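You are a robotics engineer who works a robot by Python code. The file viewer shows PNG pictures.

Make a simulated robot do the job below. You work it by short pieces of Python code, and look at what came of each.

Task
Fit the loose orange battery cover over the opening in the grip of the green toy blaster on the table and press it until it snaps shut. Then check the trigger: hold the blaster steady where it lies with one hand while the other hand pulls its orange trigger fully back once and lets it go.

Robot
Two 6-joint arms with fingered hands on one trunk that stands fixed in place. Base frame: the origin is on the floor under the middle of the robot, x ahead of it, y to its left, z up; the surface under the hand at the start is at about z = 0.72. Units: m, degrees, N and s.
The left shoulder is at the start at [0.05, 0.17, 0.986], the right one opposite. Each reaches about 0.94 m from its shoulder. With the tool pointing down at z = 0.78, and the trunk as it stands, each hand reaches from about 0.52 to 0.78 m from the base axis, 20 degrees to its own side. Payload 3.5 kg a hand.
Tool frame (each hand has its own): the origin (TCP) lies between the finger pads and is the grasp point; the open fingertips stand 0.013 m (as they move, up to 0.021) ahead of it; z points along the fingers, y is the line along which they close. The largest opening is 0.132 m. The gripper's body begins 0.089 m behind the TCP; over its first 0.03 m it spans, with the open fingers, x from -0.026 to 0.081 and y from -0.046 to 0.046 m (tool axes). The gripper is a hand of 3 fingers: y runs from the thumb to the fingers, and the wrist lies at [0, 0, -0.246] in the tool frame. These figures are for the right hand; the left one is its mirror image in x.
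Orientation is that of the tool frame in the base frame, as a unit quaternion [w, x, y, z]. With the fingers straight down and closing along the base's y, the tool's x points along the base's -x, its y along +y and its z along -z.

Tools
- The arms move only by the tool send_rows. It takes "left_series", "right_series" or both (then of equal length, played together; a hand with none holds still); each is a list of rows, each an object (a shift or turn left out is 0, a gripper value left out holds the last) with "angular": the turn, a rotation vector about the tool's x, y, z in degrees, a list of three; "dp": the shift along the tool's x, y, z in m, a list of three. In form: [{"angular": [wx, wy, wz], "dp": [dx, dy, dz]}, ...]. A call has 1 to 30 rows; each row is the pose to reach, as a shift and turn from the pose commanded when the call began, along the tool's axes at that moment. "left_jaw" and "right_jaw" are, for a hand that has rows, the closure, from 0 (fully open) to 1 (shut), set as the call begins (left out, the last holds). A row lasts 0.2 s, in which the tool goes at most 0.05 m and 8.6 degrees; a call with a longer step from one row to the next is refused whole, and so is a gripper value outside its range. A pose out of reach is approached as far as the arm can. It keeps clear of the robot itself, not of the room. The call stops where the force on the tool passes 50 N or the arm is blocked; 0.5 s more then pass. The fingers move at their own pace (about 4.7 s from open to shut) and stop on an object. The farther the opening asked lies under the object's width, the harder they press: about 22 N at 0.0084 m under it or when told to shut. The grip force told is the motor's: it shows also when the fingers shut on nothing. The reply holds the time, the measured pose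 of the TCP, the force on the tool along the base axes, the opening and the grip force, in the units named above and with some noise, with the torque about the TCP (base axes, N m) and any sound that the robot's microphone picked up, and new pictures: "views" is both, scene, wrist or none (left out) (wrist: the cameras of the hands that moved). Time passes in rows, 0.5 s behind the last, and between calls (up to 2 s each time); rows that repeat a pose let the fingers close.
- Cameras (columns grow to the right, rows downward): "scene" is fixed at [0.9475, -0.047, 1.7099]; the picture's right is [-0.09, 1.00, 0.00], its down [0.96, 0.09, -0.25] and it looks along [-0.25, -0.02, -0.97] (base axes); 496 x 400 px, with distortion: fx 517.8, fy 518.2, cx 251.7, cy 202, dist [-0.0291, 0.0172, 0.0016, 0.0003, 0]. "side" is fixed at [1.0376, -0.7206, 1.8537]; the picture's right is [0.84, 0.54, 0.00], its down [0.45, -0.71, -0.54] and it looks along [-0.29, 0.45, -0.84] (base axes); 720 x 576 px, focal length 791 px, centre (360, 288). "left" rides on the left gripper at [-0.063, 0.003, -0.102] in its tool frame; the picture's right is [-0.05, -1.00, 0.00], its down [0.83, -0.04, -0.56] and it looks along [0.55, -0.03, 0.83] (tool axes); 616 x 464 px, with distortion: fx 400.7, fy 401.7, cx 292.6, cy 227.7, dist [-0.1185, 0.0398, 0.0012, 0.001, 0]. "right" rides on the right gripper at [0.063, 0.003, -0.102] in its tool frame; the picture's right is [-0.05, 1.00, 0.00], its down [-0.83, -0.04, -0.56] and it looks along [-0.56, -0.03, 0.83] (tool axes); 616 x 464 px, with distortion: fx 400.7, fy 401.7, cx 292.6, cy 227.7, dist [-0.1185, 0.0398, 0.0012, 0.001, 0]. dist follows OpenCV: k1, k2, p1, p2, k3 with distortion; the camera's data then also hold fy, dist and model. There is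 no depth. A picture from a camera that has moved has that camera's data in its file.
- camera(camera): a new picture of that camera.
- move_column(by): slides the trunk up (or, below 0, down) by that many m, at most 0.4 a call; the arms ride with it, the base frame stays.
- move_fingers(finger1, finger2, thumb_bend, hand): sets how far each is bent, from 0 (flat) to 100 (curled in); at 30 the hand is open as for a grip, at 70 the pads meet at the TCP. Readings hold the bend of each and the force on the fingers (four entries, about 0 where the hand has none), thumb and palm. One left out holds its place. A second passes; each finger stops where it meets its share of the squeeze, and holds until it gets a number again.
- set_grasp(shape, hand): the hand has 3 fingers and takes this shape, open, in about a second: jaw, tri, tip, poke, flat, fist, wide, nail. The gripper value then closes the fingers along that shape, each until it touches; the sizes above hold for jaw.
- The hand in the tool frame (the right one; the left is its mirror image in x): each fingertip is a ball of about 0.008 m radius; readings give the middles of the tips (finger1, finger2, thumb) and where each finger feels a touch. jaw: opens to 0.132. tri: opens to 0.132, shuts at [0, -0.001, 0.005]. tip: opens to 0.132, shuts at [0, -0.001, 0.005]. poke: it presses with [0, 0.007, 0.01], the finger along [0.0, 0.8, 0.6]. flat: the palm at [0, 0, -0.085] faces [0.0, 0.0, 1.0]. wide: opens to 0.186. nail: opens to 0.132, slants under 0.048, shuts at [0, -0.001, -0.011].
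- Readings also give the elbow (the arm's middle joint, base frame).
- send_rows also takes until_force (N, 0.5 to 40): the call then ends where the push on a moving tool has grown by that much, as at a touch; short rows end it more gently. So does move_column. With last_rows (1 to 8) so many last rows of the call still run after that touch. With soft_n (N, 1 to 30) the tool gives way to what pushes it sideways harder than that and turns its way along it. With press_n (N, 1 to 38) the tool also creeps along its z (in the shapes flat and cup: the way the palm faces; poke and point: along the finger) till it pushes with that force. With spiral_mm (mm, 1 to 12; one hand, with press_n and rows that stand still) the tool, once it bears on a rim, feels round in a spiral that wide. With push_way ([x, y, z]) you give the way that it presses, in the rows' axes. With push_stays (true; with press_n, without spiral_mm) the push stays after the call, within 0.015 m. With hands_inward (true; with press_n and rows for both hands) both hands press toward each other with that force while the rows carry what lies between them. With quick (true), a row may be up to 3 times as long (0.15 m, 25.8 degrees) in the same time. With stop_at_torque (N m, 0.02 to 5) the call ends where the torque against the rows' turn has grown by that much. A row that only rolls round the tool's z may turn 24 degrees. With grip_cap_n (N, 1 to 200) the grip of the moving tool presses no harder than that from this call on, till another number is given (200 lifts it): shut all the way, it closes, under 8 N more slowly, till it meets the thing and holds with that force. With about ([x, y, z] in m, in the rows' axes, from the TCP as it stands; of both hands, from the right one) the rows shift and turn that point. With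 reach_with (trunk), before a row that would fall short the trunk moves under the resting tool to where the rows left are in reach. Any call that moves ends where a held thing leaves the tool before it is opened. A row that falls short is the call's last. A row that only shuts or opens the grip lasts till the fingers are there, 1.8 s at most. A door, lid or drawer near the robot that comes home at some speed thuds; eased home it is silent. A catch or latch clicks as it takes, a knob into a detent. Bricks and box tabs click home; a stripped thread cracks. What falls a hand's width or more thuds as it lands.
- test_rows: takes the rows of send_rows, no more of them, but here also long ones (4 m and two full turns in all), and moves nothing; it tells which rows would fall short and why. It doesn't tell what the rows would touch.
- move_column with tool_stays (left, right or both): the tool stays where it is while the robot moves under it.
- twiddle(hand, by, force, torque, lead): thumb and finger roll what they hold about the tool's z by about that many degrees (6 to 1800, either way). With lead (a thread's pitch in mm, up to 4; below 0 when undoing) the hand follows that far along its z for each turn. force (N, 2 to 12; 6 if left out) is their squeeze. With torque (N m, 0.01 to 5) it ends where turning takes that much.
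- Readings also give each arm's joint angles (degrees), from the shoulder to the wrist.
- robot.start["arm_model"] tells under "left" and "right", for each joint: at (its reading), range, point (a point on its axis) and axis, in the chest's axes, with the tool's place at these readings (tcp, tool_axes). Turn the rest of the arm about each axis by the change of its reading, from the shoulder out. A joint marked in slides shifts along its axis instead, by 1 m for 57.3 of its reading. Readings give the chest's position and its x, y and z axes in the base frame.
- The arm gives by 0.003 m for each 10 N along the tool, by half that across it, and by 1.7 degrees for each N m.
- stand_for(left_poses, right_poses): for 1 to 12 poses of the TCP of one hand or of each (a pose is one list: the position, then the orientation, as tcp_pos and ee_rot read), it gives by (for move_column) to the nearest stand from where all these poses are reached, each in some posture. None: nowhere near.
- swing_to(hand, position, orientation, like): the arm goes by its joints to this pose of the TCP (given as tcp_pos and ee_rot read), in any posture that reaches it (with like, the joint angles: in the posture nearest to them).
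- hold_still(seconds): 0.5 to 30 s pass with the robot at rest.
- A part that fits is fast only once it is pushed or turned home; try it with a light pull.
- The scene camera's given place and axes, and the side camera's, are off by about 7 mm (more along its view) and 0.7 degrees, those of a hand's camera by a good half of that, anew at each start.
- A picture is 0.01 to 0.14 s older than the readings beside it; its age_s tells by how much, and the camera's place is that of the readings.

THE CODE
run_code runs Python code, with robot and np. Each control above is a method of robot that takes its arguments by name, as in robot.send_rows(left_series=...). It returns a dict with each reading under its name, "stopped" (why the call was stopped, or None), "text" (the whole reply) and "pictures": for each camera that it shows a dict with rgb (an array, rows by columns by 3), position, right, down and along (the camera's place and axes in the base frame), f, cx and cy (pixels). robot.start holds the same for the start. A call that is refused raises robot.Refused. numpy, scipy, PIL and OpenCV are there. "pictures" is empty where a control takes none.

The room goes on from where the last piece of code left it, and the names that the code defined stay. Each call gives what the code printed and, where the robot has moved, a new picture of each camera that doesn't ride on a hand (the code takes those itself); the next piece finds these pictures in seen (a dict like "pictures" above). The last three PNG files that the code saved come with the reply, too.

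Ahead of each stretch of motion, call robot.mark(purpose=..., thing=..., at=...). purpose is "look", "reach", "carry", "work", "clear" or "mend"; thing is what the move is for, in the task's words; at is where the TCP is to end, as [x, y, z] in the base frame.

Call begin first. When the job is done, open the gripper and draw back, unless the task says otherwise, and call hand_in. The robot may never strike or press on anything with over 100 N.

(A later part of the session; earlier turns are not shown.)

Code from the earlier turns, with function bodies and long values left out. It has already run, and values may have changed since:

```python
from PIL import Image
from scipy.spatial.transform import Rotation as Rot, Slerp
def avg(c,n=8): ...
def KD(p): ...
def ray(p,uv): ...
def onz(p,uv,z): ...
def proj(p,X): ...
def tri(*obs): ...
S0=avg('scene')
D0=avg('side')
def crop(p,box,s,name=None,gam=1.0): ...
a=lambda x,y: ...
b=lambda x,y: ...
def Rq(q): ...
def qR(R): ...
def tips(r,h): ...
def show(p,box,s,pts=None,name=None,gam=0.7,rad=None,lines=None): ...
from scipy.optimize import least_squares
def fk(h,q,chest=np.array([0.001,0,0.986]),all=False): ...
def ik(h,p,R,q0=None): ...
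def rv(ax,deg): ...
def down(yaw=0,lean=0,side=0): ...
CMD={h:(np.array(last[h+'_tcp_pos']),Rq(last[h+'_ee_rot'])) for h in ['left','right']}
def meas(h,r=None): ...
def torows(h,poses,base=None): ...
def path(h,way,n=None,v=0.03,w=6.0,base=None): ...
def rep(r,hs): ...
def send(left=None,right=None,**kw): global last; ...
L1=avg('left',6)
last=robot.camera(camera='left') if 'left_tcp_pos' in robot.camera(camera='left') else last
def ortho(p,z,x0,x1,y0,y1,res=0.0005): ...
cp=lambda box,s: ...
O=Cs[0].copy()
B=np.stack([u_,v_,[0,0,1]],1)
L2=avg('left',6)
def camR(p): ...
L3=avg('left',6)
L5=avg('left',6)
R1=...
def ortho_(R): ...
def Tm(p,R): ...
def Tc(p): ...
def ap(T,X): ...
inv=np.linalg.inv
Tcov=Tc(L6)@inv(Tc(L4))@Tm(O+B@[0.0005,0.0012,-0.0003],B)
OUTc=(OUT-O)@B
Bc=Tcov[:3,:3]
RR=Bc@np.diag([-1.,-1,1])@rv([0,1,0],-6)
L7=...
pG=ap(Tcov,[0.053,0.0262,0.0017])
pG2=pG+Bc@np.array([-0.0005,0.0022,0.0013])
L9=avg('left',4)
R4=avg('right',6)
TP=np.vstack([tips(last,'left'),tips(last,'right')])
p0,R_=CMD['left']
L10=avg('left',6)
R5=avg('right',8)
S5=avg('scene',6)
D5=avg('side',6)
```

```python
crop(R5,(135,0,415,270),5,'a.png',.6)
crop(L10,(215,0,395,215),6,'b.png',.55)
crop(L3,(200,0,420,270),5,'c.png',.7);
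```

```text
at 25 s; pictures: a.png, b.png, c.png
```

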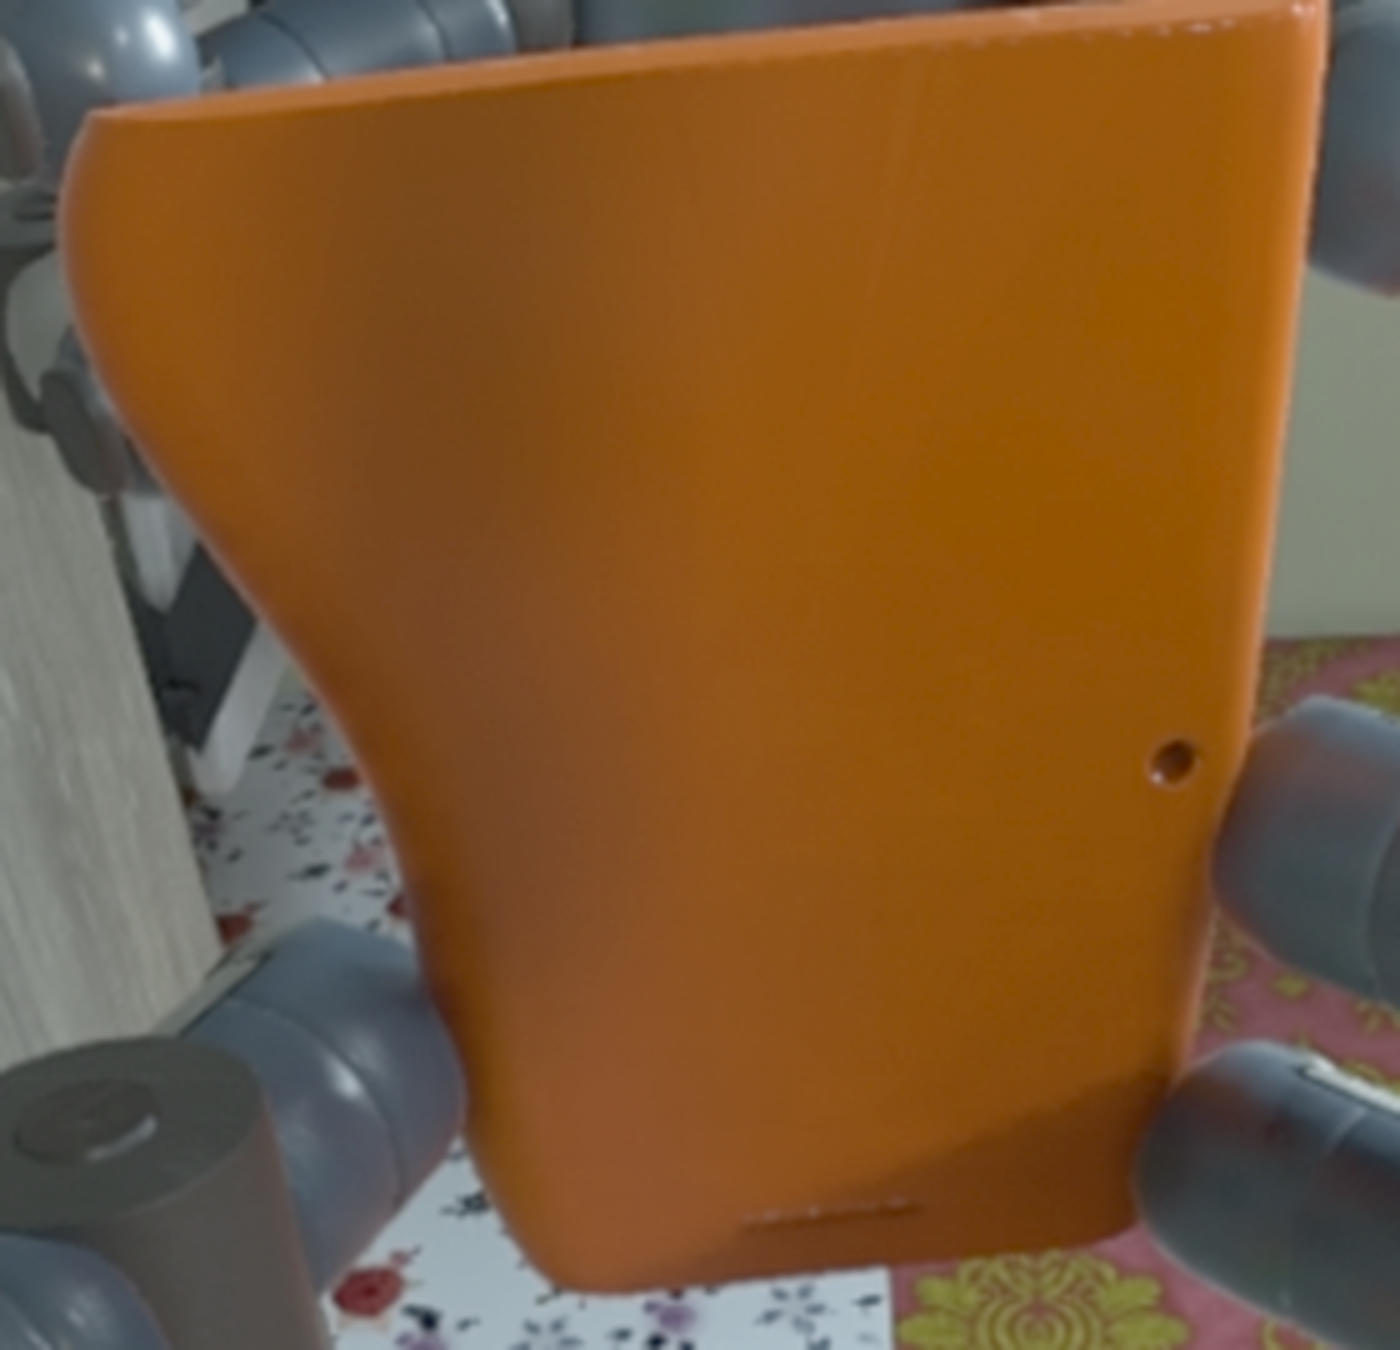

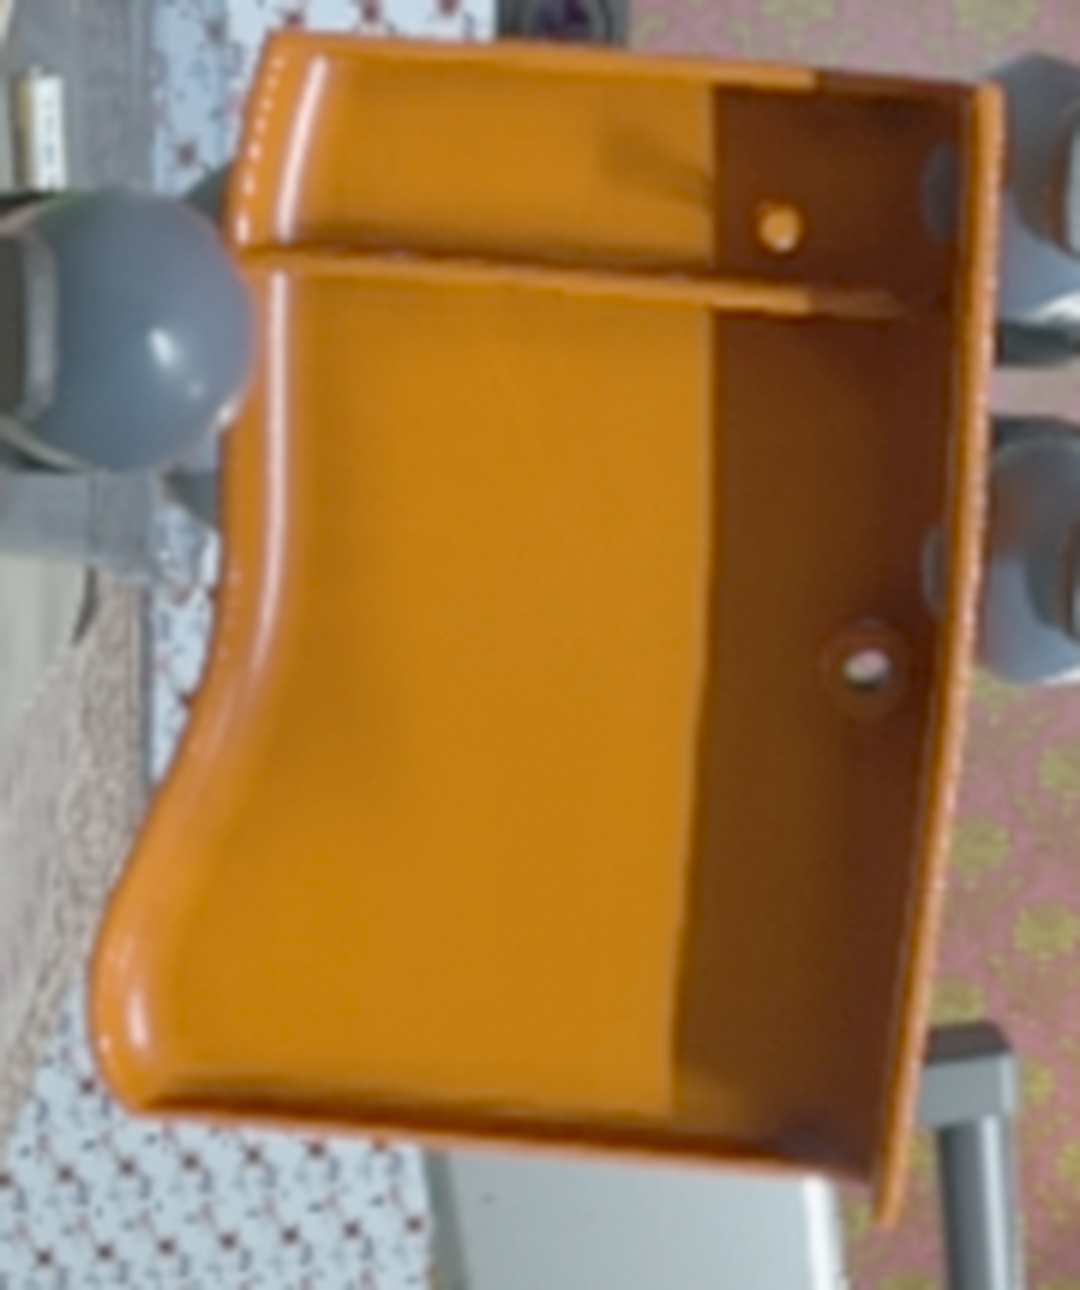

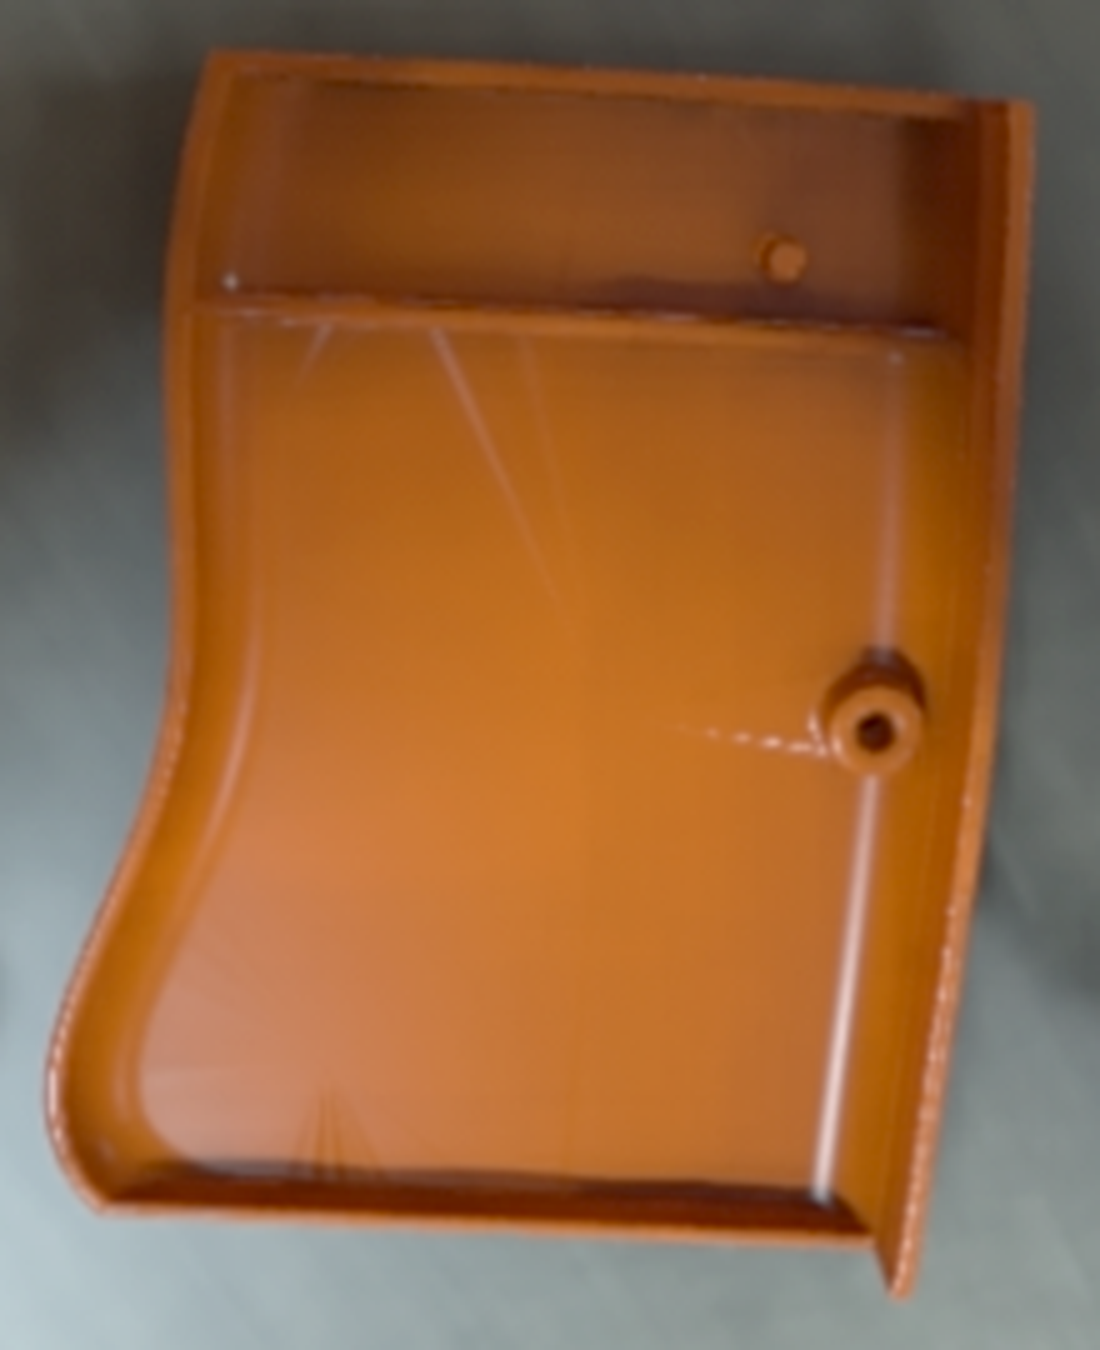

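```python
PIC={'L1':(L1,'L'),'L2':(L2,'L'),'L3':(L3,'L'),'L5':(L5,'L'),'L7':(L7,'L'),'L10':(L10,'L'),'R1':(R1,'R'),'R5':(R5,'R'),'S0':(S0,'S'),'D0':(D0,'D'),'S5':(S5,'S')}
OBS=[]
def ob(pic,box,s,body,sig=0.5,**pts):
    f=cp(box,s)
    for k,u in pts.items(): OBS.append((pic,body,k,np.array(f(*u)),sig))
ob('L1',(220,20),6,'T0',B=(100,1200),C=(265,263),A=(785,1297),D=(878,330),boss=(758,812),peg=(692,438),E=(755,1265))
ob('L1',(220,20),6,'W',sh=(1070,187),st=(1158,92))
ob('L2',(200,0),6,'T0',B=(150,1355),C=(280,42),A=(1062,1447),D=(1188,100),boss=(1019,802),peg=(913,275),E=(1020,1390))
ob('L3',(200,0),5,'T0',B=(100,1214),C=(211,49),A=(911,1300),D=(1035,103),boss=(875,732),peg=(786,260),E=(873,1249))
ob('L10',(215,0),6,'T1',B=(132,1111),C=(272,30),A=(893,1226),D=(1002,88),boss=(866,668),peg=(780,229),E=(868,1187))
ob('R5',(135,0),5,'T1',B=(93,110),sho=(1173,763),wl1=(600,47),wl2=(1000,8),wu1=(600,77),wu2=(1000,43),nu1=(700,1287),nu2=(1000,1257))
ob('S5',(280,150),11,'T1',A=(505,135),D=(485,612))
ob('R1',(195,35),6,'Tb',h3=(667,188),boss=(752,612),h1=(703,869),h2=(693,1124),b1=(345,408),b2=(665,303),b3=(735,808),b4=(463,913),sB=(190,414),sC=(447,1052),h6=(738,1344))
ob('R1',(0,0),2.5,'Tb',h5=(545,720))
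ob('R1',(0,0),2.5,'W',sig=.7,sh=(986,410),st=(961,424),sd=(1322,380))
ob('L7',(30,0),8,'Tb',h3=(665,585),b2=(565,396),b1=(738,308),sB=(815,333),sA=(402,500))
ob('L10',(70,0),8,'Tb',h3=(560,498),b2=(483,335),b1=(608,263),sB=(670,287),sA=(345,418))
ob('L1',(530,0),7,'Tb',sig=.8,b3=(583,195),sD=(313,35))
ob('S0',(205,190),10,'Tb',h1=(515,485),h2=(477,627),h3=(530,103),boss=(562,337),h5=(85,752),h6=(487,820),b3=(535,450),b4=(372,452),b1=(368,170),b2=(530,168))
ob('D0',(390,255),10,'Tb',h1=(546,353),h2=(689,434),h3=(160,152),boss=(419,248),h5=(643,831),h6=(893,515))
ob('S0',(295,215),14,'T0',A=(465,118),D=(165,548),C=(425,762));ob('D0',(450,212),14,'T0',A=(133,250),C=(745,592))
ob('D0',(450,212),14,'W',sh=(383,822),st=(370,888))
ob('S0',(190,180),6,'W',sig=.7,sd=(1106,565),sh=(643,452),st=(613,460));ob('D0',(380,170),5,'W',sig=.7,sd=(741,238))
ob('L2',(0,0),2.5,'W',sd=(68,402));ob('L3',(0,0),2.5,'W',sd=(21,434));ob('L5',(0,0),2.5,'W',sd=(118,362))
Tb0=Tm([0.711,-0.044,0.751],rv([0,0,1],4)@np.diag([1.,-1,-1]))
BODY={'T0':Tm(O,B),'T1':Tcov.copy(),'Tb':Tb0}
G0=dict(L=73,h=5,H=13,hp=9,tB=55,tC=48,tD=4.7,tE=1.6,sb=37,tb=7,sp=64,tp=16,gap=.3,bs0=4,bs1=58,bt0=11,bt1=42,h2s=92,h2t=22,h3s=-9,h3t=12,h5s=117,h5t=93,h5n=0,h6s=128,h6t=22,h6n=0,
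        shx=796,shy=26,shz=722,stx=800,sty=17,stz=721,sdx=818,sdy=175,sdz=722)
def pt(k,g):
    L,h,H,gp=g['L'],g['h'],g['H'],g['gap']
    if k in('sh','st','sd'): return (g[k+'x'],g[k+'y'],g[k+'z'])
    if k[:2] in('wl','wu','nu','nl'): return ({'w':0,'n':L}[k[0]],g[k],{'l':h,'u':0}[k[1]])
    if k[:2] in('Wl','Wu','Nu','Nl'): return ({'W':-gp,'N':L+gp}[k[0]],g[k],{'l':h,'u':0}[k[1]])
    if k[0]=='f' or k in('h5','h6'): return (g[k+'s'],g[k+'t'],g[k+'n'])
    return {'A':(0,0,H),'B':(0,g['tB'],h),'C':(L,g['tC'],h),'D':(L,g['tD'],H),'E':(0,g['tE'],h),'boss':(g['sb'],g['tb'],h),'sho':(g['sb'],g['tb'],0.2),'peg':(g['sp'],g['tp'],g['hp']),'h1':(g['sp'],g['tp'],h),
     'sA':(-gp,0,H),'sB':(-gp,g['tB'],h),'sC':(L+gp,g['tC'],h),'sD':(L+gp,g['tD'],H),'b1':(g['bs0'],g['bt1'],h),'b2':(g['bs0'],g['bt0'],h),'b3':(g['bs1'],g['bt0'],h),'b4':(g['bs1'],g['bt1'],h),'h2':(g['h2s'],g['h2t'],0),'h3':(g['h3s'],g['h3t'],0)}[k]
def dT(x): return Tm(np.array(x[:3])/1000,Rot.from_rotvec(np.radians(x[3:])).as_matrix())
def pj(p,T,X):
    K,D=KD(p);c=T[:3,:3].T@(X-T[:3,3]);xn,yn=c[0]/c[2],c[1]/c[2];r2=xn*xn+yn*yn;k=1+D[0]*r2+D[1]*r2*r2
    return np.array([K[0,0]*(xn*k+2*D[2]*xn*yn+D[3]*(r2+2*xn*xn))+K[0,2],K[1,1]*(yn*k+D[2]*(r2+2*yn*yn)+2*D[3]*xn*yn)+K[1,2]])
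LINK=[]
def BA(verbose=True):
    global SOL
    for _,_,k,_,_ in OBS:
        if k[:2].lower() in('wl','wu','nu','nl'): G0.setdefault(k,25)
    gk=list(G0);names=list('LRSD')+list(BODY)+[k for k in PIC if PIC[k][1] in 'LR']
    def un(x):
        g=dict(zip(gk,x[:len(gk)]));d={n:x[len(gk)+6*i:len(gk)+6*i+6] for i,n in enumerate(names)}
        cam={k:Tc(p)@dT(d[c])@(dT(d[k]) if k in d else np.eye(4)) for k,(p,c) in PIC.items()}
        bod={k:BODY[k]@dT(d[k]) for k in BODY};bod['W']=np.eye(4)
        return g,d,cam,bod
    def res(x):
        g,d,cam,bod=un(x)
        r=[(pj(PIC[pic][0],cam[pic],ap(bod[b],np.array(pt(k,g))/1000))-u)/s for pic,b,k,u,s in OBS]
        for c in 'LR': r.append(d[c]/[2.5,2.5,3.5,.35,.35,.35])
        for c in 'SD': r.append(d[c]/[5,5,9,.6,.6,.6])
        for k in PIC:
            if k in d: r.append(d[k]/[.25,.25,.25,.06,.06,.06])
        r.append([(bod['T0'][2,3]-.72)/.001,d['T0'][3]/.1,d['T0'][4]/.1,(g['gap']-.3)/.2,(g['stz']-721)/1])
        for (b1,c1,b2,c2,sp,sr) in LINK:
            E=inv(inv(cam[c1])@bod[b1])@inv(cam[c2])@bod[b2]
            r.append(np.r_[E[:3,3]*1000/sp,np.degrees(Rot.from_matrix(E[:3,:3]).as_rotvec())/sr])
        return np.concatenate(r)
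    x0=np.r_[[G0[k] for k in gk],np.zeros(6*len(names))].astype(float)
    s=least_squares(res,x0,loss='soft_l1',f_scale=2,max_nfev=15)
    g,d,cam,bod=un(s.x);SOL=(g,d,cam,bod);G0.update(g)
    sd=np.sqrt(np.diag(np.linalg.pinv(s.jac.T@s.jac)))
    if verbose:
        print({k:round(float(v),1) for k,v in g.items()})
        for i,n in enumerate(names[:4+len(BODY)]): print(n,d[n].round(2),sd[len(gk)+6*i:len(gk)+6*i+6].round(2))
        r=res(s.x);print('rms',np.sqrt(np.mean(r[:2*len(OBS)]**2)))
        for i,o in enumerate(OBS):
            if np.abs(r[2*i:2*i+2]).max()>1.8: print(o[:3],(r[2*i:2*i+2]*o[4]).round(1))
    return SOL
g,d,cam,bod=BA()
print(bod['Tb'],bod['T1'])
```

```text
{'L': 73.3, 'h': 4.9, 'H': 11.8, 'hp': 8.9, 'tB': 55.8, 'tC': 47.7, 'tD': 4.4, 'tE': 1.4, 'sb': 36.9, 'tb': 6.6, 'sp': 64.3, 'tp': 16.0, 'gap': 0.5, 'bs0': 3.5, 'bs1': 58.5, 'bt0': 11.2, 'bt1': 42.3, 'h2s': 92.2, 'h2t': 22.5, 'h3s': -8.9, 'h3t': 11.7, 'h5s': 116.8, 'h5t': 93.9, 'h5n': -0.2, 'h6s': 127.9, 'h6t': 21.7, 'h6n': -0.0, 'shx': 796.7, 'shy': 25.5, 'shz': 722.2, 'stx': 800.0, 'sty': 16.9, 'stz': 721.3, 'sdx': 818.6, 'sdy': 175.3, 'sdz': 722.6, 'wl1': 27.2, 'wl2': 22.7, 'wu1': 27.3, 'wu2': 22.7, 'nu1': 26.5, 'nu2': 23.5}
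L [ 0.57  0.51 -0.67 -0.21 -0.32 -0.14] [0.87 1.5  0.67 0.2  0.21 0.14]
R [ 0.56  0.52  1.13  0.17 -0.58  0.51] [0.89 1.41 1.34 0.21 0.21 0.24]
S [-0.03  0.09  0.15 -0.35 -0.02 -0.29] [4.16 4.14 4.12 0.25 0.25 0.2 ]
D [ 0.03  0.    0.01  0.   -0.04 -0.45] [4.42 4.45 6.45 0.2  0.2  0.27]
T0 [-0.56  0.94 -0.63  0.01  0.03  0.19] [1.5  0.71 0.63 0.1  0.1  0.18]
T1 [-1.04  0.95  0.74 -0.99 -0.89 -1.13] [1.5  0.67 0.84 0.87 0.78 0.23]
Tb [-0.9   0.7  -0.42 -0.45 -0.06 -1.65] [1.44 0.7  0.72 0.38 0.48 0.24]
rms 10.266469666990142
('L1', 'T0', 'A') [-0.5 -0.9]
('L1', 'T0', 'E') [-0.  -1.2]
('L10', 'T1', 'B') [-0.6  1.7]
('L10', 'T1', 'A') [ 0.1 -1.4]
('L10', 'T1', 'E') [-0.8 -2. ]
('R5', 'T1', 'wl1') [22.6 -2.2]
('R5', 'T1', 'wl2') [-37.3   3.6]
('R5', 'T1', 'wu1') [21.8 -3.5]
('R5', 'T1', 'wu2') [-36.3   1.2]
('R5', 'T1', 'nu1') [29.  -1.2]
('R5', 'T1', 'nu2') [-21.7   4.1]
('S5', 'T1', 'A') [-0.7  1.7]
('S5', 'T1', 'D') [-1.5  1. ]
('R1', 'Tb', 'sC') [-1.2 -0.7]
('R1', 'Tb', 'h5') [ 1.5 -0.6]
('R1', 'W', 'sd') [-0.6 -3.3]
('L1', 'Tb', 'b3') [1.8 1.6]
('S0', 'Tb', 'h5') [0.9 0.7]
[[ 0.9951  0.0984 -0.0004  0.7102]
 [ 0.0984 -0.9951 -0.0079 -0.0448]
 [-0.0012  0.0078 -1.      0.7514]
 [ 0.      0.      0.      1.    ]] [[ 0.9998  0.0163 -0.0063  0.6629]
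 [ 0.0066 -0.0181  0.9998  0.0385]
 [ 0.0162 -0.9997 -0.0182  0.8811]
 [ 0.      0.      0.      1.    ]]
at 25 s; pictures: none, as the robot has not moved
```

```python
G0.update(wl1=33,wl2=14,wu1=33,wu2=14,nu1=36,nu2=17)
g,d,cam,bod=BA();g,d,cam,bod=BA()
print(bod['Tb'],bod['T1'])
def fix(p,c):
    T=Tc(p)@dT(SOL[1][c]);q=dict(p);q.update(position=T[:3,3],right=T[:3,0],down=T[:3,1],along=T[:3,2]);return q
Tcmd=Tm(*CMD['right'])
Tgoal=bod['Tb']@inv(bod['T1'])@Tcmd
print(Tgoal, ik('right',Tgoal[:3,3],Tgoal[:3,:3],[-8,90,0,15,0,-84,-85]))
```

```text
{'L': 73.3, 'h': 4.8, 'H': 11.6, 'hp': 8.8, 'tB': 56.0, 'tC': 47.7, 'tD': 4.4, 'tE': 1.4, 'sb': 37.0, 'tb': 6.6, 'sp': 64.3, 'tp': 16.1, 'gap': 0.5, 'bs0': 3.4, 'bs1': 58.6, 'bt0': 11.3, 'bt1': 42.4, 'h2s': 92.3, 'h2t': 22.6, 'h3s': -9.0, 'h3t': 11.7, 'h5s': 116.8, 'h5t': 94.3, 'h5n': -0.3, 'h6s': 127.9, 'h6t': 21.6, 'h6n': -0.0, 'shx': 797.0, 'shy': 25.4, 'shz': 722.3, 'stx': 800.2, 'sty': 16.8, 'stz': 721.4, 'sdx': 818.6, 'sdy': 175.2, 'sdz': 722.7, 'wl1': 32.6, 'wl2': 14.5, 'wu1': 32.4, 'wu2': 15.0, 'nu1': 36.1, 'nu2': 16.5}
L [ 0.51  0.3  -0.79 -0.2  -0.29 -0.22] [0.88 1.5  0.68 0.2  0.21 0.15]
R [ 0.4   0.48  0.47 -0.01 -0.57  0.81] [0.93 1.42 1.37 0.22 0.22 0.26]
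S [-0.02  0.06  0.07 -0.36 -0.02 -0.2 ] [4.21 4.14 4.19 0.25 0.25 0.21]
D [ 0.01  0.01  0.    0.02 -0.04 -0.31] [4.42 4.45 6.5  0.2  0.2  0.26]
T0 [-0.27  0.84 -0.47 -0.03  0.03  0.33] [1.52 0.73 0.63 0.1  0.1  0.18]
T1 [-0.72  0.75  0.62 -0.46 -0.65 -0.91] [1.51 0.69 0.83 0.85 0.49 0.2 ]
Tb [-0.56  0.35 -0.34 -0.34  0.08 -1.31] [1.46 0.71 0.72 0.38 0.48 0.25]
rms 1.2669767294542362
('L1', 'T0', 'A') [-0.4 -1. ]
('L1', 'T0', 'E') [-0.1 -1.2]
('L10', 'T1', 'B') [-0.7  2.2]
('L10', 'T1', 'A') [ 0.6 -1.8]
('L10', 'T1', 'E') [-0.7 -2.1]
('R5', 'T1', 'B') [ 1.5 -0. ]
('R5', 'T1', 'wl2') [-0.   1.1]
('R5', 'T1', 'wu2') [-0.1 -1.3]
('R5', 'T1', 'nu2') [-0.3  1.6]
('S5', 'T1', 'A') [-1.   1.7]
('S5', 'T1', 'D') [-1.9  1. ]
('R1', 'Tb', 'b3') [0.  0.9]
('R1', 'Tb', 'sC') [-1.  -0.7]
('R1', 'Tb', 'h5') [ 1.3 -0.6]
('R1', 'W', 'sd') [-1.2 -4.8]
('L7', 'Tb', 'sA') [-0.7 -1.2]
('L1', 'Tb', 'b3') [1.6 1.7]
('L5', 'W', 'sd') [-0.6  1. ]
{'L': 73.6, 'h': 5.0, 'H': 11.6, 'hp': 8.7, 'tB': 55.9, 'tC': 47.9, 'tD': 4.5, 'tE': 1.4, 'sb': 37.2, 'tb': 6.7, 'sp': 64.6, 'tp': 16.1, 'gap': 0.4, 'bs0': 3.7, 'bs1': 58.8, 'bt0': 11.4, 'bt1': 42.4, 'h2s': 92.6, 'h2t': 23.2, 'h3s': -8.6, 'h3t': 11.5, 'h5s': 116.2, 'h5t': 95.5, 'h5n': -0.6, 'h6s': 128.2, 'h6t': 22.1, 'h6n': -0.0, 'shx': 797.0, 'shy': 25.5, 'shz': 722.4, 'stx': 800.2, 'sty': 16.9, 'stz': 721.5, 'sdx': 819.3, 'sdy': 175.1, 'sdz': 723.4, 'wl1': 32.6, 'wl2': 14.7, 'wu1': 32.5, 'wu2': 15.3, 'nu1': 36.2, 'nu2': 16.4}
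L [ 0.47  0.49 -1.13 -0.19 -0.42  0.  ] [0.85 1.46 0.65 0.19 0.2  0.13]
R [ 0.52  0.54  1.22  0.11 -0.53  0.13] [0.83 1.38 1.25 0.19 0.2  0.2 ]
S [-0.06  0.21  0.37 -0.37 -0.02 -0.33] [4.   4.09 3.75 0.24 0.24 0.19]
D [ 0.06  0.02 -0.   -0.02 -0.03 -0.58] [4.4  4.43 6.32 0.2  0.2  0.25]
T0 [-0.67  1.35 -0.75  0.01 -0.   -0.04] [1.46 0.68 0.61 0.1  0.1  0.16]
T1 [-1.16  0.95  1.33 -2.46 -1.97 -1.27] [1.45 0.63 0.73 0.63 0.35 0.18]
Tb [-0.92  0.98  0.02 -0.76  0.16 -2.12] [1.4  0.67 0.67 0.36 0.44 0.22]
rms 0.7546828626133643
('L10', 'T1', 'B') [-0.2  1.1]
('L10', 'T1', 'E') [-0.5 -1.3]
('R5', 'T1', 'wu2') [ 0.  -1.2]
('S5', 'T1', 'A') [-0.4  1.4]
('S5', 'T1', 'D') [-0.5  0.9]
('R1', 'Tb', 'sC') [-0.9 -0.9]
('R1', 'W', 'sd') [-0.1 -1.3]
[[ 0.9943  0.1066  0.004   0.7102]
 [ 0.1067 -0.9942 -0.0129 -0.045 ]
 [ 0.0026  0.0133 -0.9999  0.751 ]
 [ 0.      0.      0.      1.    ]] [[ 0.9995  0.019  -0.0249  0.6628]
 [ 0.0257 -0.0436  0.9987  0.0391]
 [ 0.0179 -0.9989 -0.0441  0.8811]
 [ 0.      0.      0.      1.    ]]
[[-0.9867 -0.0855  0.1379  0.766 ]
 [-0.0804  0.9959  0.0418 -0.0678]
 [-0.1409  0.0301 -0.9896  0.7505]
 [ 0.      0.      0.      1.    ]] [ -7.7  90.6  -0.   15.3   1.3 -82.4 -87.2]
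at 25 s; pictures: none, as the robot has not moved
```

```python
g,d,cam,bod=BA(False);g,d,cam,bod=BA()
Tgoal=bod['Tb']@inv(bod['T1'])@Tm(*CMD['right'])
print(Tgoal)
pP=Tgoal[:3,3].copy();RP=Tgoal[:3,:3].copy()
Rm=Slerp([0,1],Rot.from_matrix([CMD['right'][1],RP]))([0.6,0.97]).as_matrix()
pr=path('right',[([0.745,-0.035,0.835],Rm[0]),(pP+[-0.001,0.002,0.042],Rm[1]),(pP+[0,0.001,0.019],RP)],n=20)
RW=rv([1,0,0],-58)@down(0,25);pW=np.array([0.765,0.06,0.803])
pl=[CMD['left']]*5+path('left',[(pW,RW)],n=15)
t=robot.test_rows(left_series=torows('left',pl),right_series=torows('right',pr));print(t['text'])
Image.fromarray(np.hstack([ortho(fix(p,c),.742,.76,.88,-.16,-.04,.0002) for p,c in((R1,'R'),(S0,'S'),(D0,'D'))])).save('b.png')
```

```text
{'L': 73.6, 'h': 4.9, 'H': 11.4, 'hp': 8.3, 'tB': 56.5, 'tC': 48.2, 'tD': 4.7, 'tE': 1.8, 'sb': 37.2, 'tb': 7.0, 'sp': 64.6, 'tp': 16.4, 'gap': 0.4, 'bs0': 3.7, 'bs1': 59.0, 'bt0': 11.6, 'bt1': 42.9, 'h2s': 92.8, 'h2t': 24.0, 'h3s': -8.5, 'h3t': 11.6, 'h5s': 115.4, 'h5t': 96.6, 'h5n': -1.0, 'h6s': 128.6, 'h6t': 23.1, 'h6n': 0.3, 'shx': 797.3, 'shy': 26.1, 'shz': 722.2, 'stx': 800.5, 'sty': 17.5, 'stz': 721.5, 'sdx': 819.0, 'sdy': 173.9, 'sdz': 725.5, 'wl1': 33.4, 'wl2': 15.3, 'wu1': 33.1, 'wu2': 15.8, 'nu1': 36.5, 'nu2': 16.7}
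L [ 0.33  0.3  -1.09 -0.17 -0.35 -0.3 ] [0.87 1.51 0.66 0.19 0.21 0.14]
R [ 0.06  0.37  0.2  -0.15 -0.44  0.83] [0.89 1.42 1.4  0.23 0.21 0.26]
S [-0.01  0.05  0.05 -0.39 -0.   -0.14] [4.25 4.13 4.19 0.25 0.25 0.21]
D [ 0.01  0.01 -0.    0.03 -0.02 -0.23] [4.41 4.45 6.53 0.2  0.2  0.26]
T0 [-0.5   1.04 -0.63 -0.04  0.01  0.3 ] [1.52 0.72 0.63 0.1  0.1  0.17]
T1 [-0.54  0.33  0.47 -0.48 -0.74 -0.69] [1.51 0.68 0.85 0.91 0.56 0.2 ]
Tb [-0.56 -0.1  -0.11 -0.31  0.33 -1.78] [1.45 0.71 0.72 0.37 0.46 0.24]
rms 1.2329810727815538
('L1', 'T0', 'A') [ 0.2 -0.9]
('L1', 'T0', 'E') [-0.1 -1. ]
('L2', 'T0', 'A') [1.  0.1]
('L10', 'T1', 'B') [-0.4  2.8]
('L10', 'T1', 'A') [ 1.5 -1.6]
('L10', 'T1', 'E') [-0.3 -1.8]
('R5', 'T1', 'B') [ 2.5 -0.7]
('R5', 'T1', 'wl2') [-0.1  1.5]
('R5', 'T1', 'nu2') [0.3 1.4]
('S5', 'T1', 'A') [-1.3  1.4]
('S5', 'T1', 'D') [-2.2  1.1]
('R1', 'Tb', 'sC') [-0.4 -0.9]
('R1', 'W', 'sh') [-0.2 -1.6]
('R1', 'W', 'st') [-0.6 -1.4]
('R1', 'W', 'sd') [-0.8 -3.7]
('L1', 'Tb', 'b3') [1.3 1.5]
('L5', 'W', 'sd') [-0.8  1.1]
[[-0.9885 -0.0888  0.1222  0.7658]
 [-0.0877  0.996   0.0139 -0.0672]
 [-0.123   0.003  -0.9924  0.7495]
 [ 0.      0.      0.      1.    ]]
every row is in reach
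left fingertips at the last pose, as now bent (base frame): [[0.779, 0.085, 0.766], [0.757, 0.076, 0.761], [0.767, 0.033, 0.841]]
right fingertips at the last pose, as now bent (base frame): [[0.752, -0.038, 0.763], [0.776, -0.039, 0.766], [0.769, -0.098, 0.765]]
at 25 s; pictures: scene, side, b.png
```

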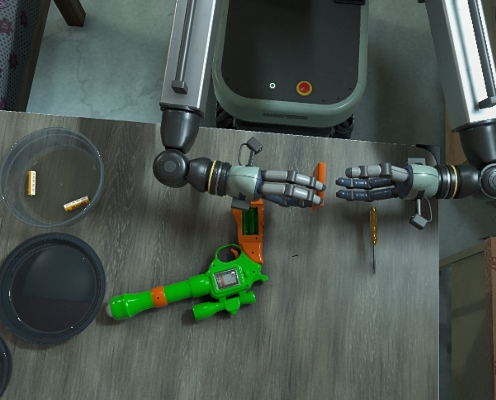

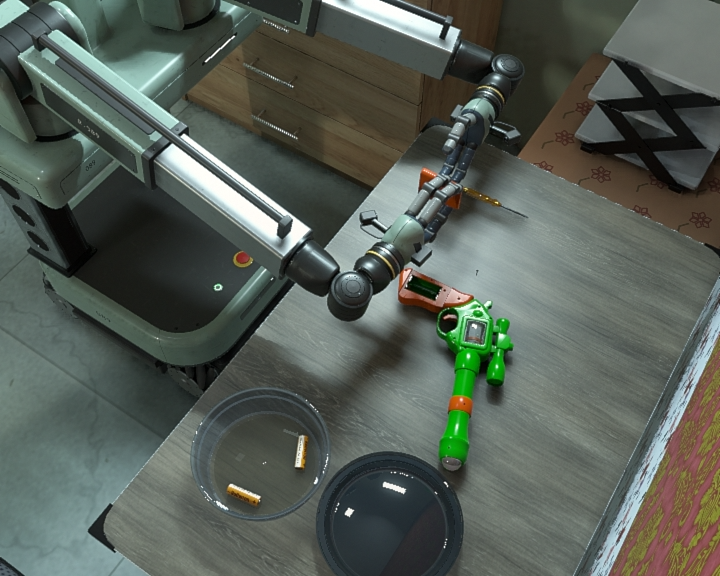

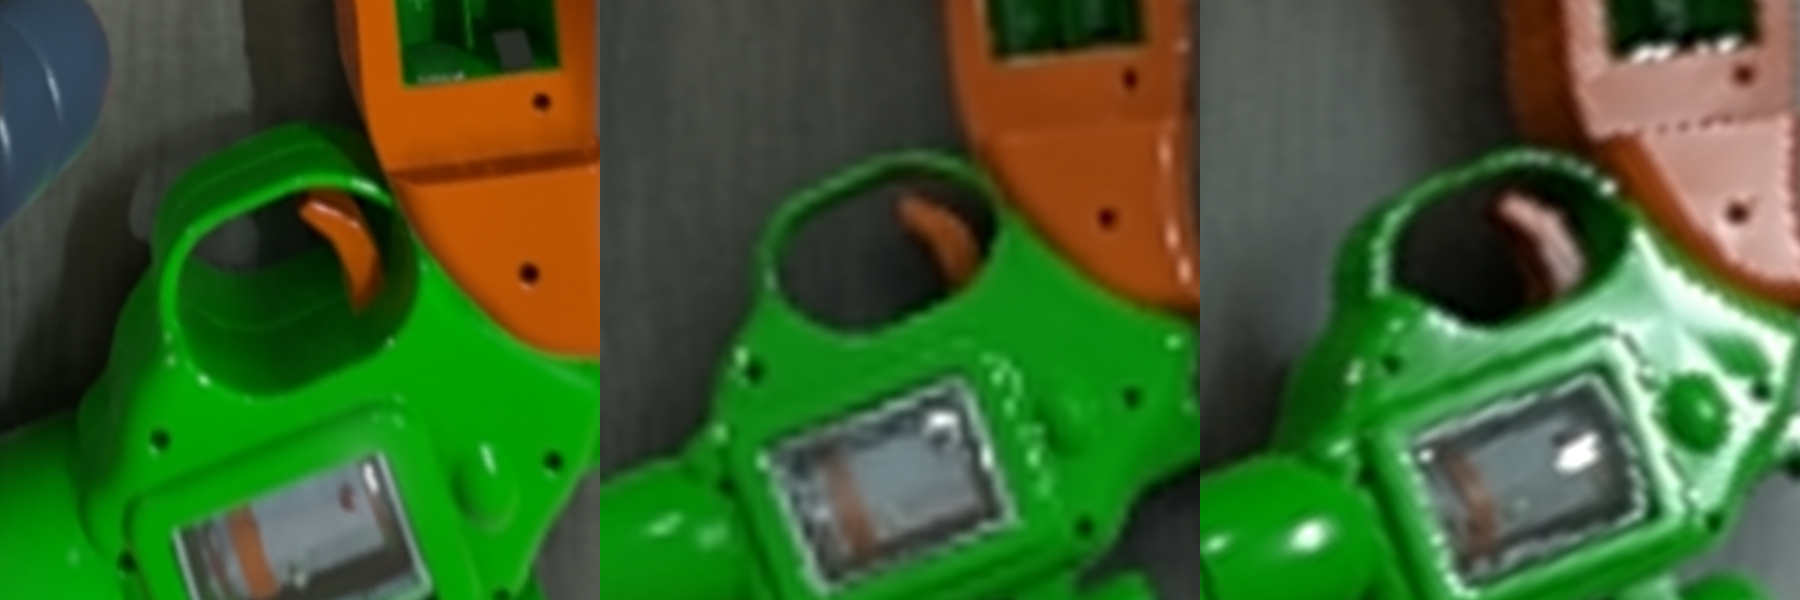

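```python
import scipy.optimize as so
def least_squares(f,x0,**kw):
    return so.least_squares(f,x0,method='lm') if kw else so.least_squares(f,x0)
g,d,cam,bod=BA()
Tgoal=bod['Tb']@inv(bod['T1'])@Tm(*CMD['right'])
print(Tgoal)
pP=Tgoal[:3,3].copy();RP=Slerp([0,1],Rot.from_matrix([RP,Tgoal[:3,:3]]))(0.6).as_matrix()
Rm=Slerp([0,1],Rot.from_matrix([CMD['right'][1],RP]))([0.6,0.97]).as_matrix()
pr=path('right',[([0.745,-0.035,0.835],Rm[0]),(pP+[-0.001,0.002,0.042],Rm[1]),(pP+[0,0.001,0.019],RP)],n=20)
assert np.linalg.norm(pP-[.766,-.0675,.75])<.003
robot.mark(purpose='carry',thing='orange battery cover',at=list(map(float,pP)))
r=send(left=pl,right=pr)
L11=avg('left',8); R6=avg('right',8); S6=avg('scene',6);D6=avg('side',6)
Tcv=Tc(fix(R6,'R'))@inv(cam['R5'])@bod['T1']
def outline(g):
    L,h,H=g['L'],g['h'],g['H']
    c=[(0,g['tB'],h),(3.2,58.2,h),(7,59.4,h),(12,59,h),(18,57,h),(24.3,54.3,h),(31,51.8,h),(37.7,50.5,h),(45.4,50.3,h),(55,50.4,h),(61.4,50.3,h),(67.2,49.5,h),(L,g['tC'],h),(L,g['tD'],h),(L,g['tD'],H),(53,2,H),(34,.8,H),(0,0,H),(0,0,h),(0,g['tB'],h)]
    return np.array(c)/1000
show(fix(L11,'L'),(150,80,450,380),4,None,'a.png',gam=.7,lines=[ap(Tcv,outline(g)),ap(bod['Tb'],outline(g))]);
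show(fix(R6,'R'),(0,0,616,464),2.5,None,'b.png',gam=.7,lines=[ap(Tcv,outline(g)),ap(bod['Tb'],outline(g))]);
```

```text
{'L': 73.9, 'h': 5.2, 'H': 11.5, 'hp': 8.2, 'tB': 56.2, 'tC': 48.3, 'tD': 4.6, 'tE': 1.5, 'sb': 37.5, 'tb': 6.9, 'sp': 64.8, 'tp': 16.3, 'gap': 0.3, 'bs0': 3.9, 'bs1': 59.0, 'bt0': 11.6, 'bt1': 42.7, 'h2s': 92.7, 'h2t': 24.1, 'h3s': -8.2, 'h3t': 11.5, 'h5s': 115.0, 'h5t': 96.5, 'h5n': -0.7, 'h6s': 128.4, 'h6t': 23.2, 'h6n': 0.3, 'shx': 795.4, 'shy': 27.1, 'shz': 722.7, 'stx': 798.6, 'sty': 18.4, 'stz': 721.8, 'sdx': 817.3, 'sdy': 174.0, 'sdz': 727.4, 'wl1': 33.3, 'wl2': 15.3, 'wu1': 33.3, 'wu2': 16.2, 'nu1': 36.4, 'nu2': 16.6}
L [-0.03  3.33 -0.73  0.07 -0.38 -0.07] [0.78 1.37 0.59 0.17 0.17 0.12]
R [-0.62 -1.49  0.41 -0.04 -0.08  0.12] [0.77 1.3  1.16 0.18 0.18 0.18]
S [-0.37  6.    6.72  0.03  0.1  -0.38] [3.91 3.68 3.3  0.22 0.23 0.17]
D [ 0.95  0.79  1.26  0.08 -0.09 -0.68] [4.36 4.39 6.16 0.2  0.19 0.23]
T0 [-3.19  1.52 -0.73  0.01 -0.01 -0.09] [1.38 0.62 0.56 0.1  0.1  0.15]
T1 [-3.1   0.73  2.42 -4.38 -2.26 -1.14] [1.38 0.58 0.65 0.51 0.32 0.16]
Tb [-2.77 -0.12  0.32 -0.87  0.69 -2.66] [1.34 0.63 0.62 0.33 0.41 0.2 ]
rms 0.5135533395857194
[[-0.9841 -0.0983  0.1482  0.7662]
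 [-0.0878  0.9933  0.0757 -0.0662]
 [-0.1547  0.0615 -0.9861  0.7512]
 [ 0.      0.      0.      1.    ]]
t 29.6 stopped None
left {'tcp_pos': [0.7656, 0.0628, 0.8036], 'ee_rot': [0.187, -0.102, 0.854, -0.475], 'wrist_force': [0.4, 0.0, 0.9], 'torque': [0.02, 0.01, 0.0], 'finger_gap': 0.0718, 'gripper_force': 0.1, 'shape': 'jaw', 'bend': [48.0, 48.0, 48.0], 'finger forces': [0.1, 0.1, 0.1, 0.0, 0.1, 0.0], 'fingertips': [[-0.0128, 0.0442, 0.0051], [0.0123, 0.0444, 0.0048], [-0.0006, -0.0458, 0.0046]], 'joint angles': [7.7, 84.2, 0.0, 11.6, 61.6, -69.2, 80.1]}
right {'tcp_pos': [0.7661, -0.0654, 0.7707], 'ee_rot': [0.072, -0.044, 0.996, 0.022], 'wrist_force': [0.0, 0.1, -0.3], 'torque': [-0.03, -0.01, -0.04], 'finger_gap': 0.0425, 'gripper_force': 8.2, 'shape': 'jaw', 'bend': [57.0, 59.0, 57.0], 'finger forces': [4.0, 3.2, 0.0, 0.0, 7.8, 0.1], 'fingertips': [[0.0118, 0.03, 0.0053], [-0.0121, 0.0266, 0.0041], [0.0001, -0.0309, 0.0038]], 'touch': [[0.012, 0.0252, 0.0071], [-0.0111, 0.0229, 0.007], [-0.0006, -0.0242, 0.0045]], 'joint angles': [-7.7, 92.4, 0.0, 15.3, 1.7, -83.9, -87.4]}
{"left joints allow a turn about the tool's z of": [250.0, -90.0], "right joints allow a turn about the tool's z of": [260.0, -80.0], 'trunk travel left (down, up)': [-0.471, 0.239], 'chest position': [0.0014, 0.0004, 0.986]}
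at 30 s; pictures: scene, side, a.png, b.png
```

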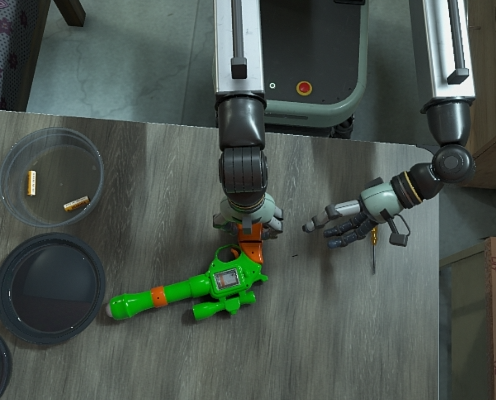

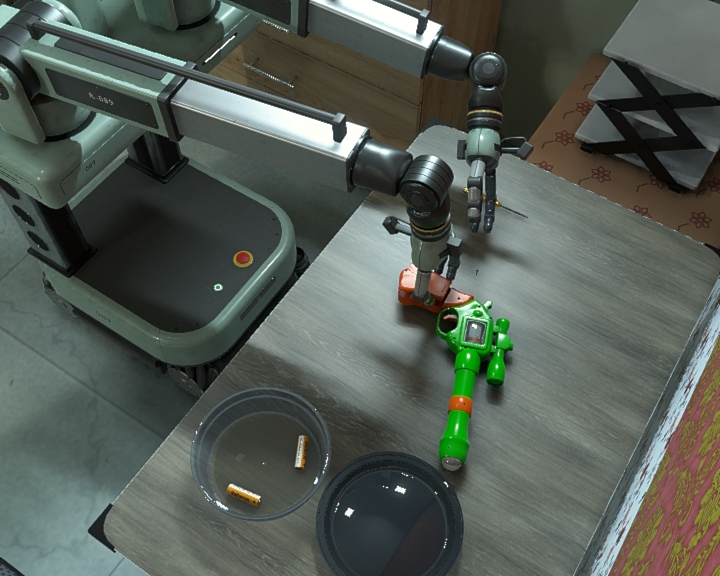

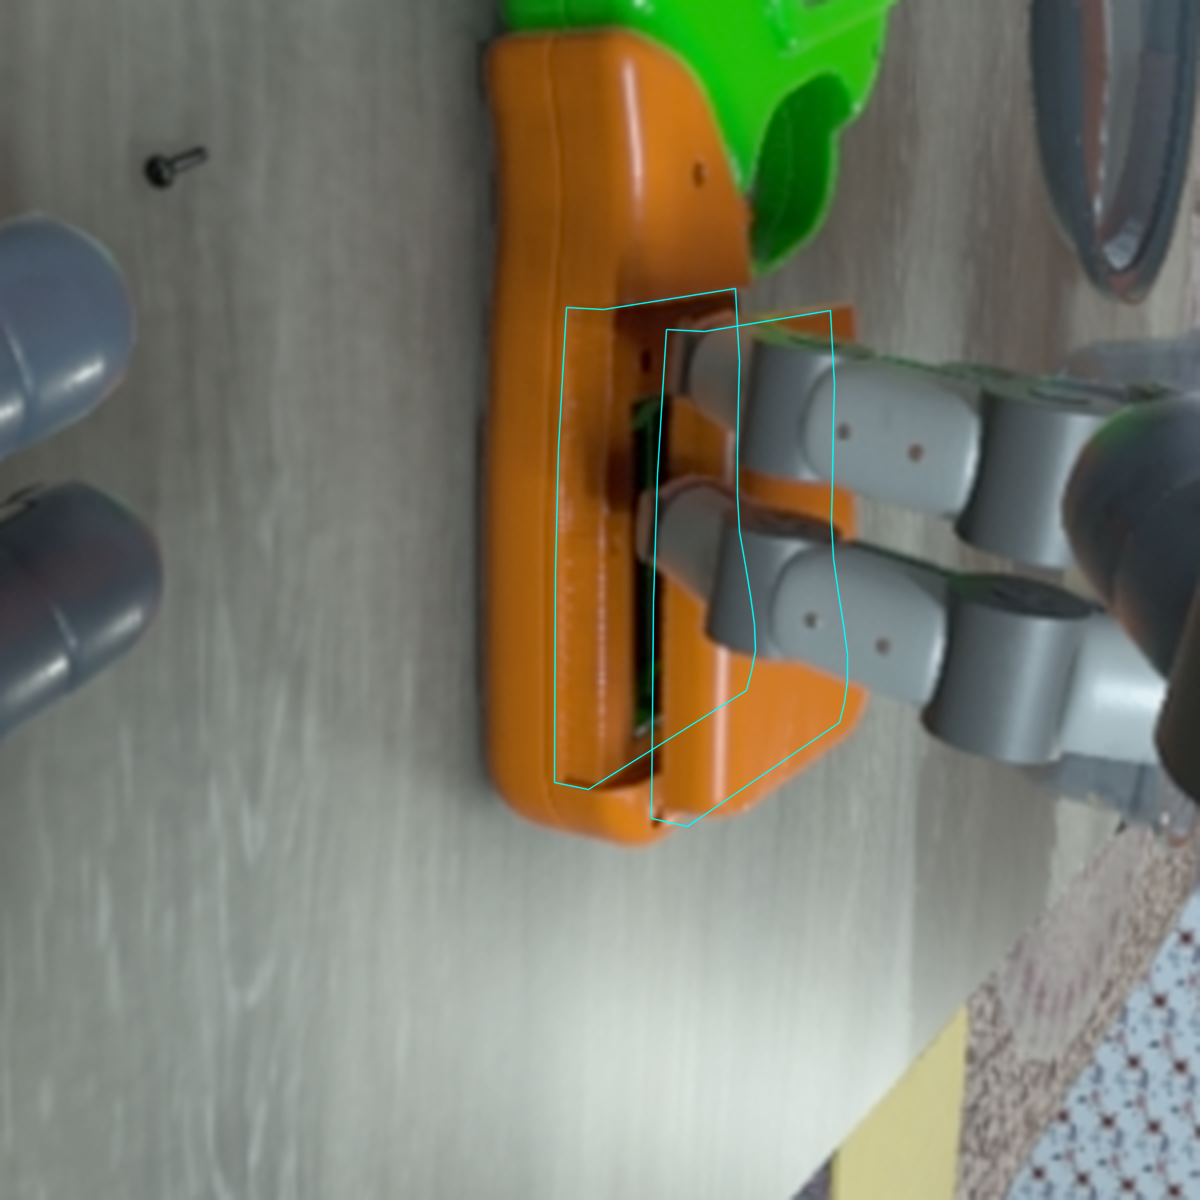

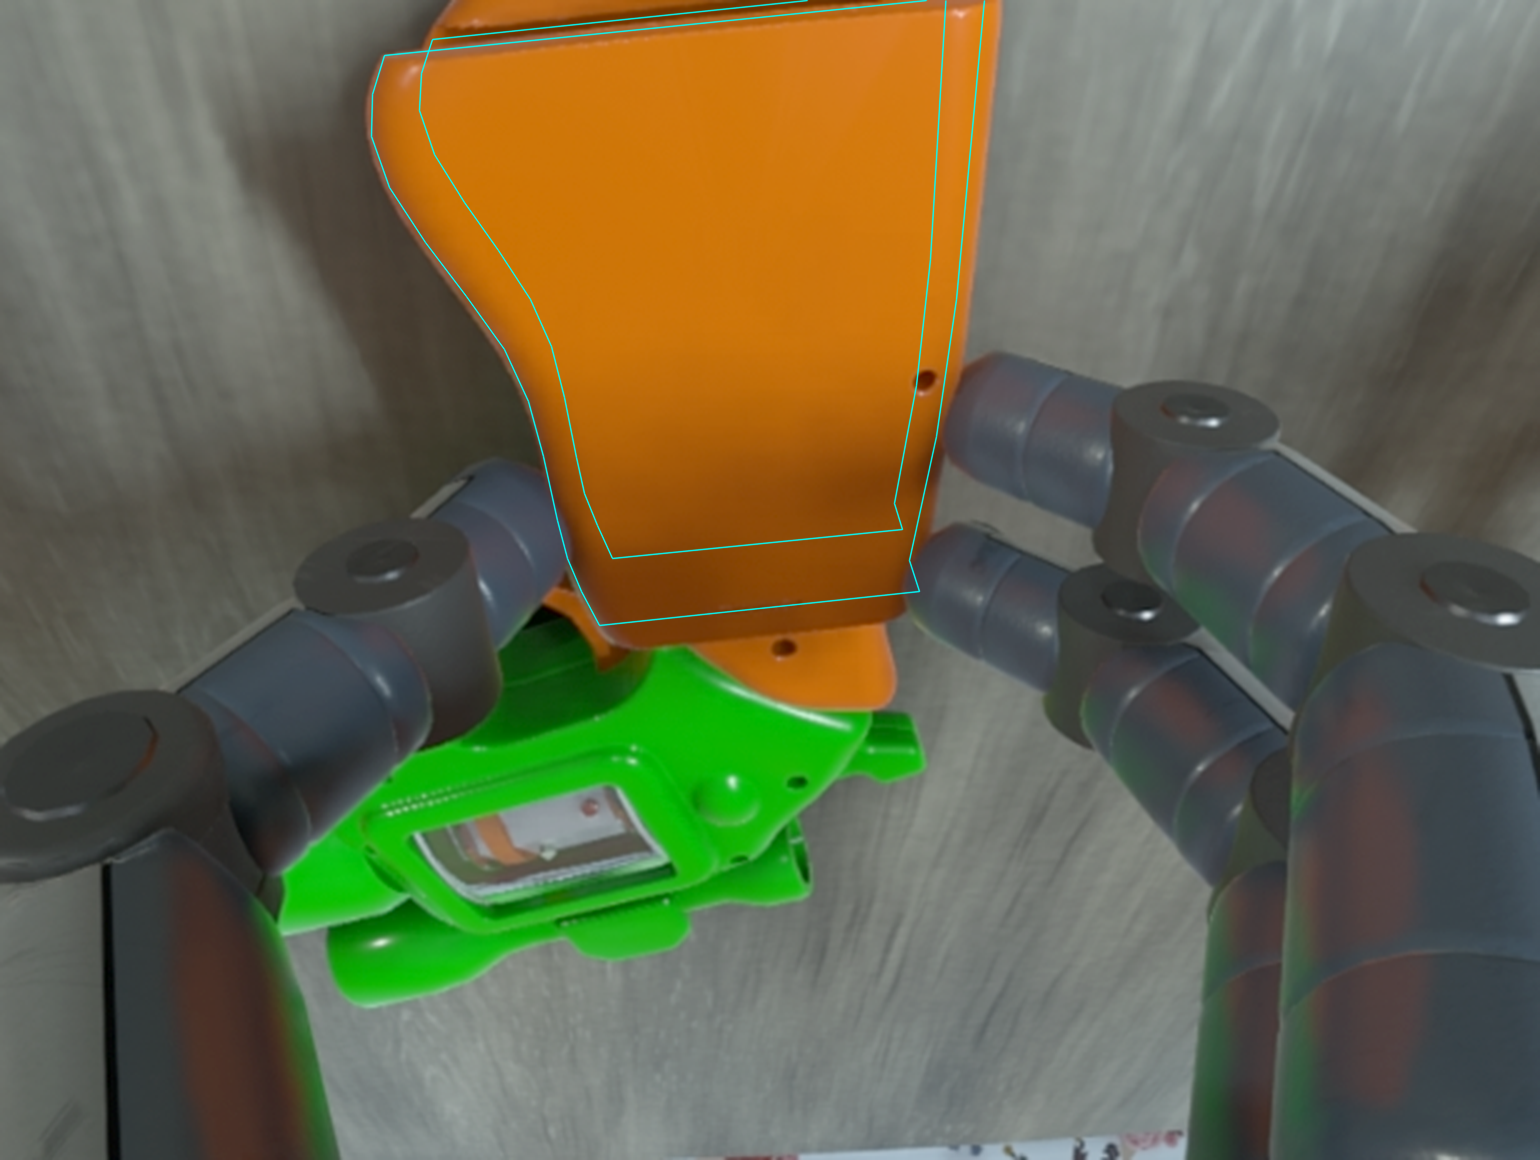

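```python
crop(L11,(262,100,392,300),8,'a.png',.6)
crop(R6,(135,0,415,350),4,'b.png',.6)
crop(D6,(390,245,490,345),10,'c.png',.7);
```

```text
at 30 s; pictures: a.png, b.png, c.png
```

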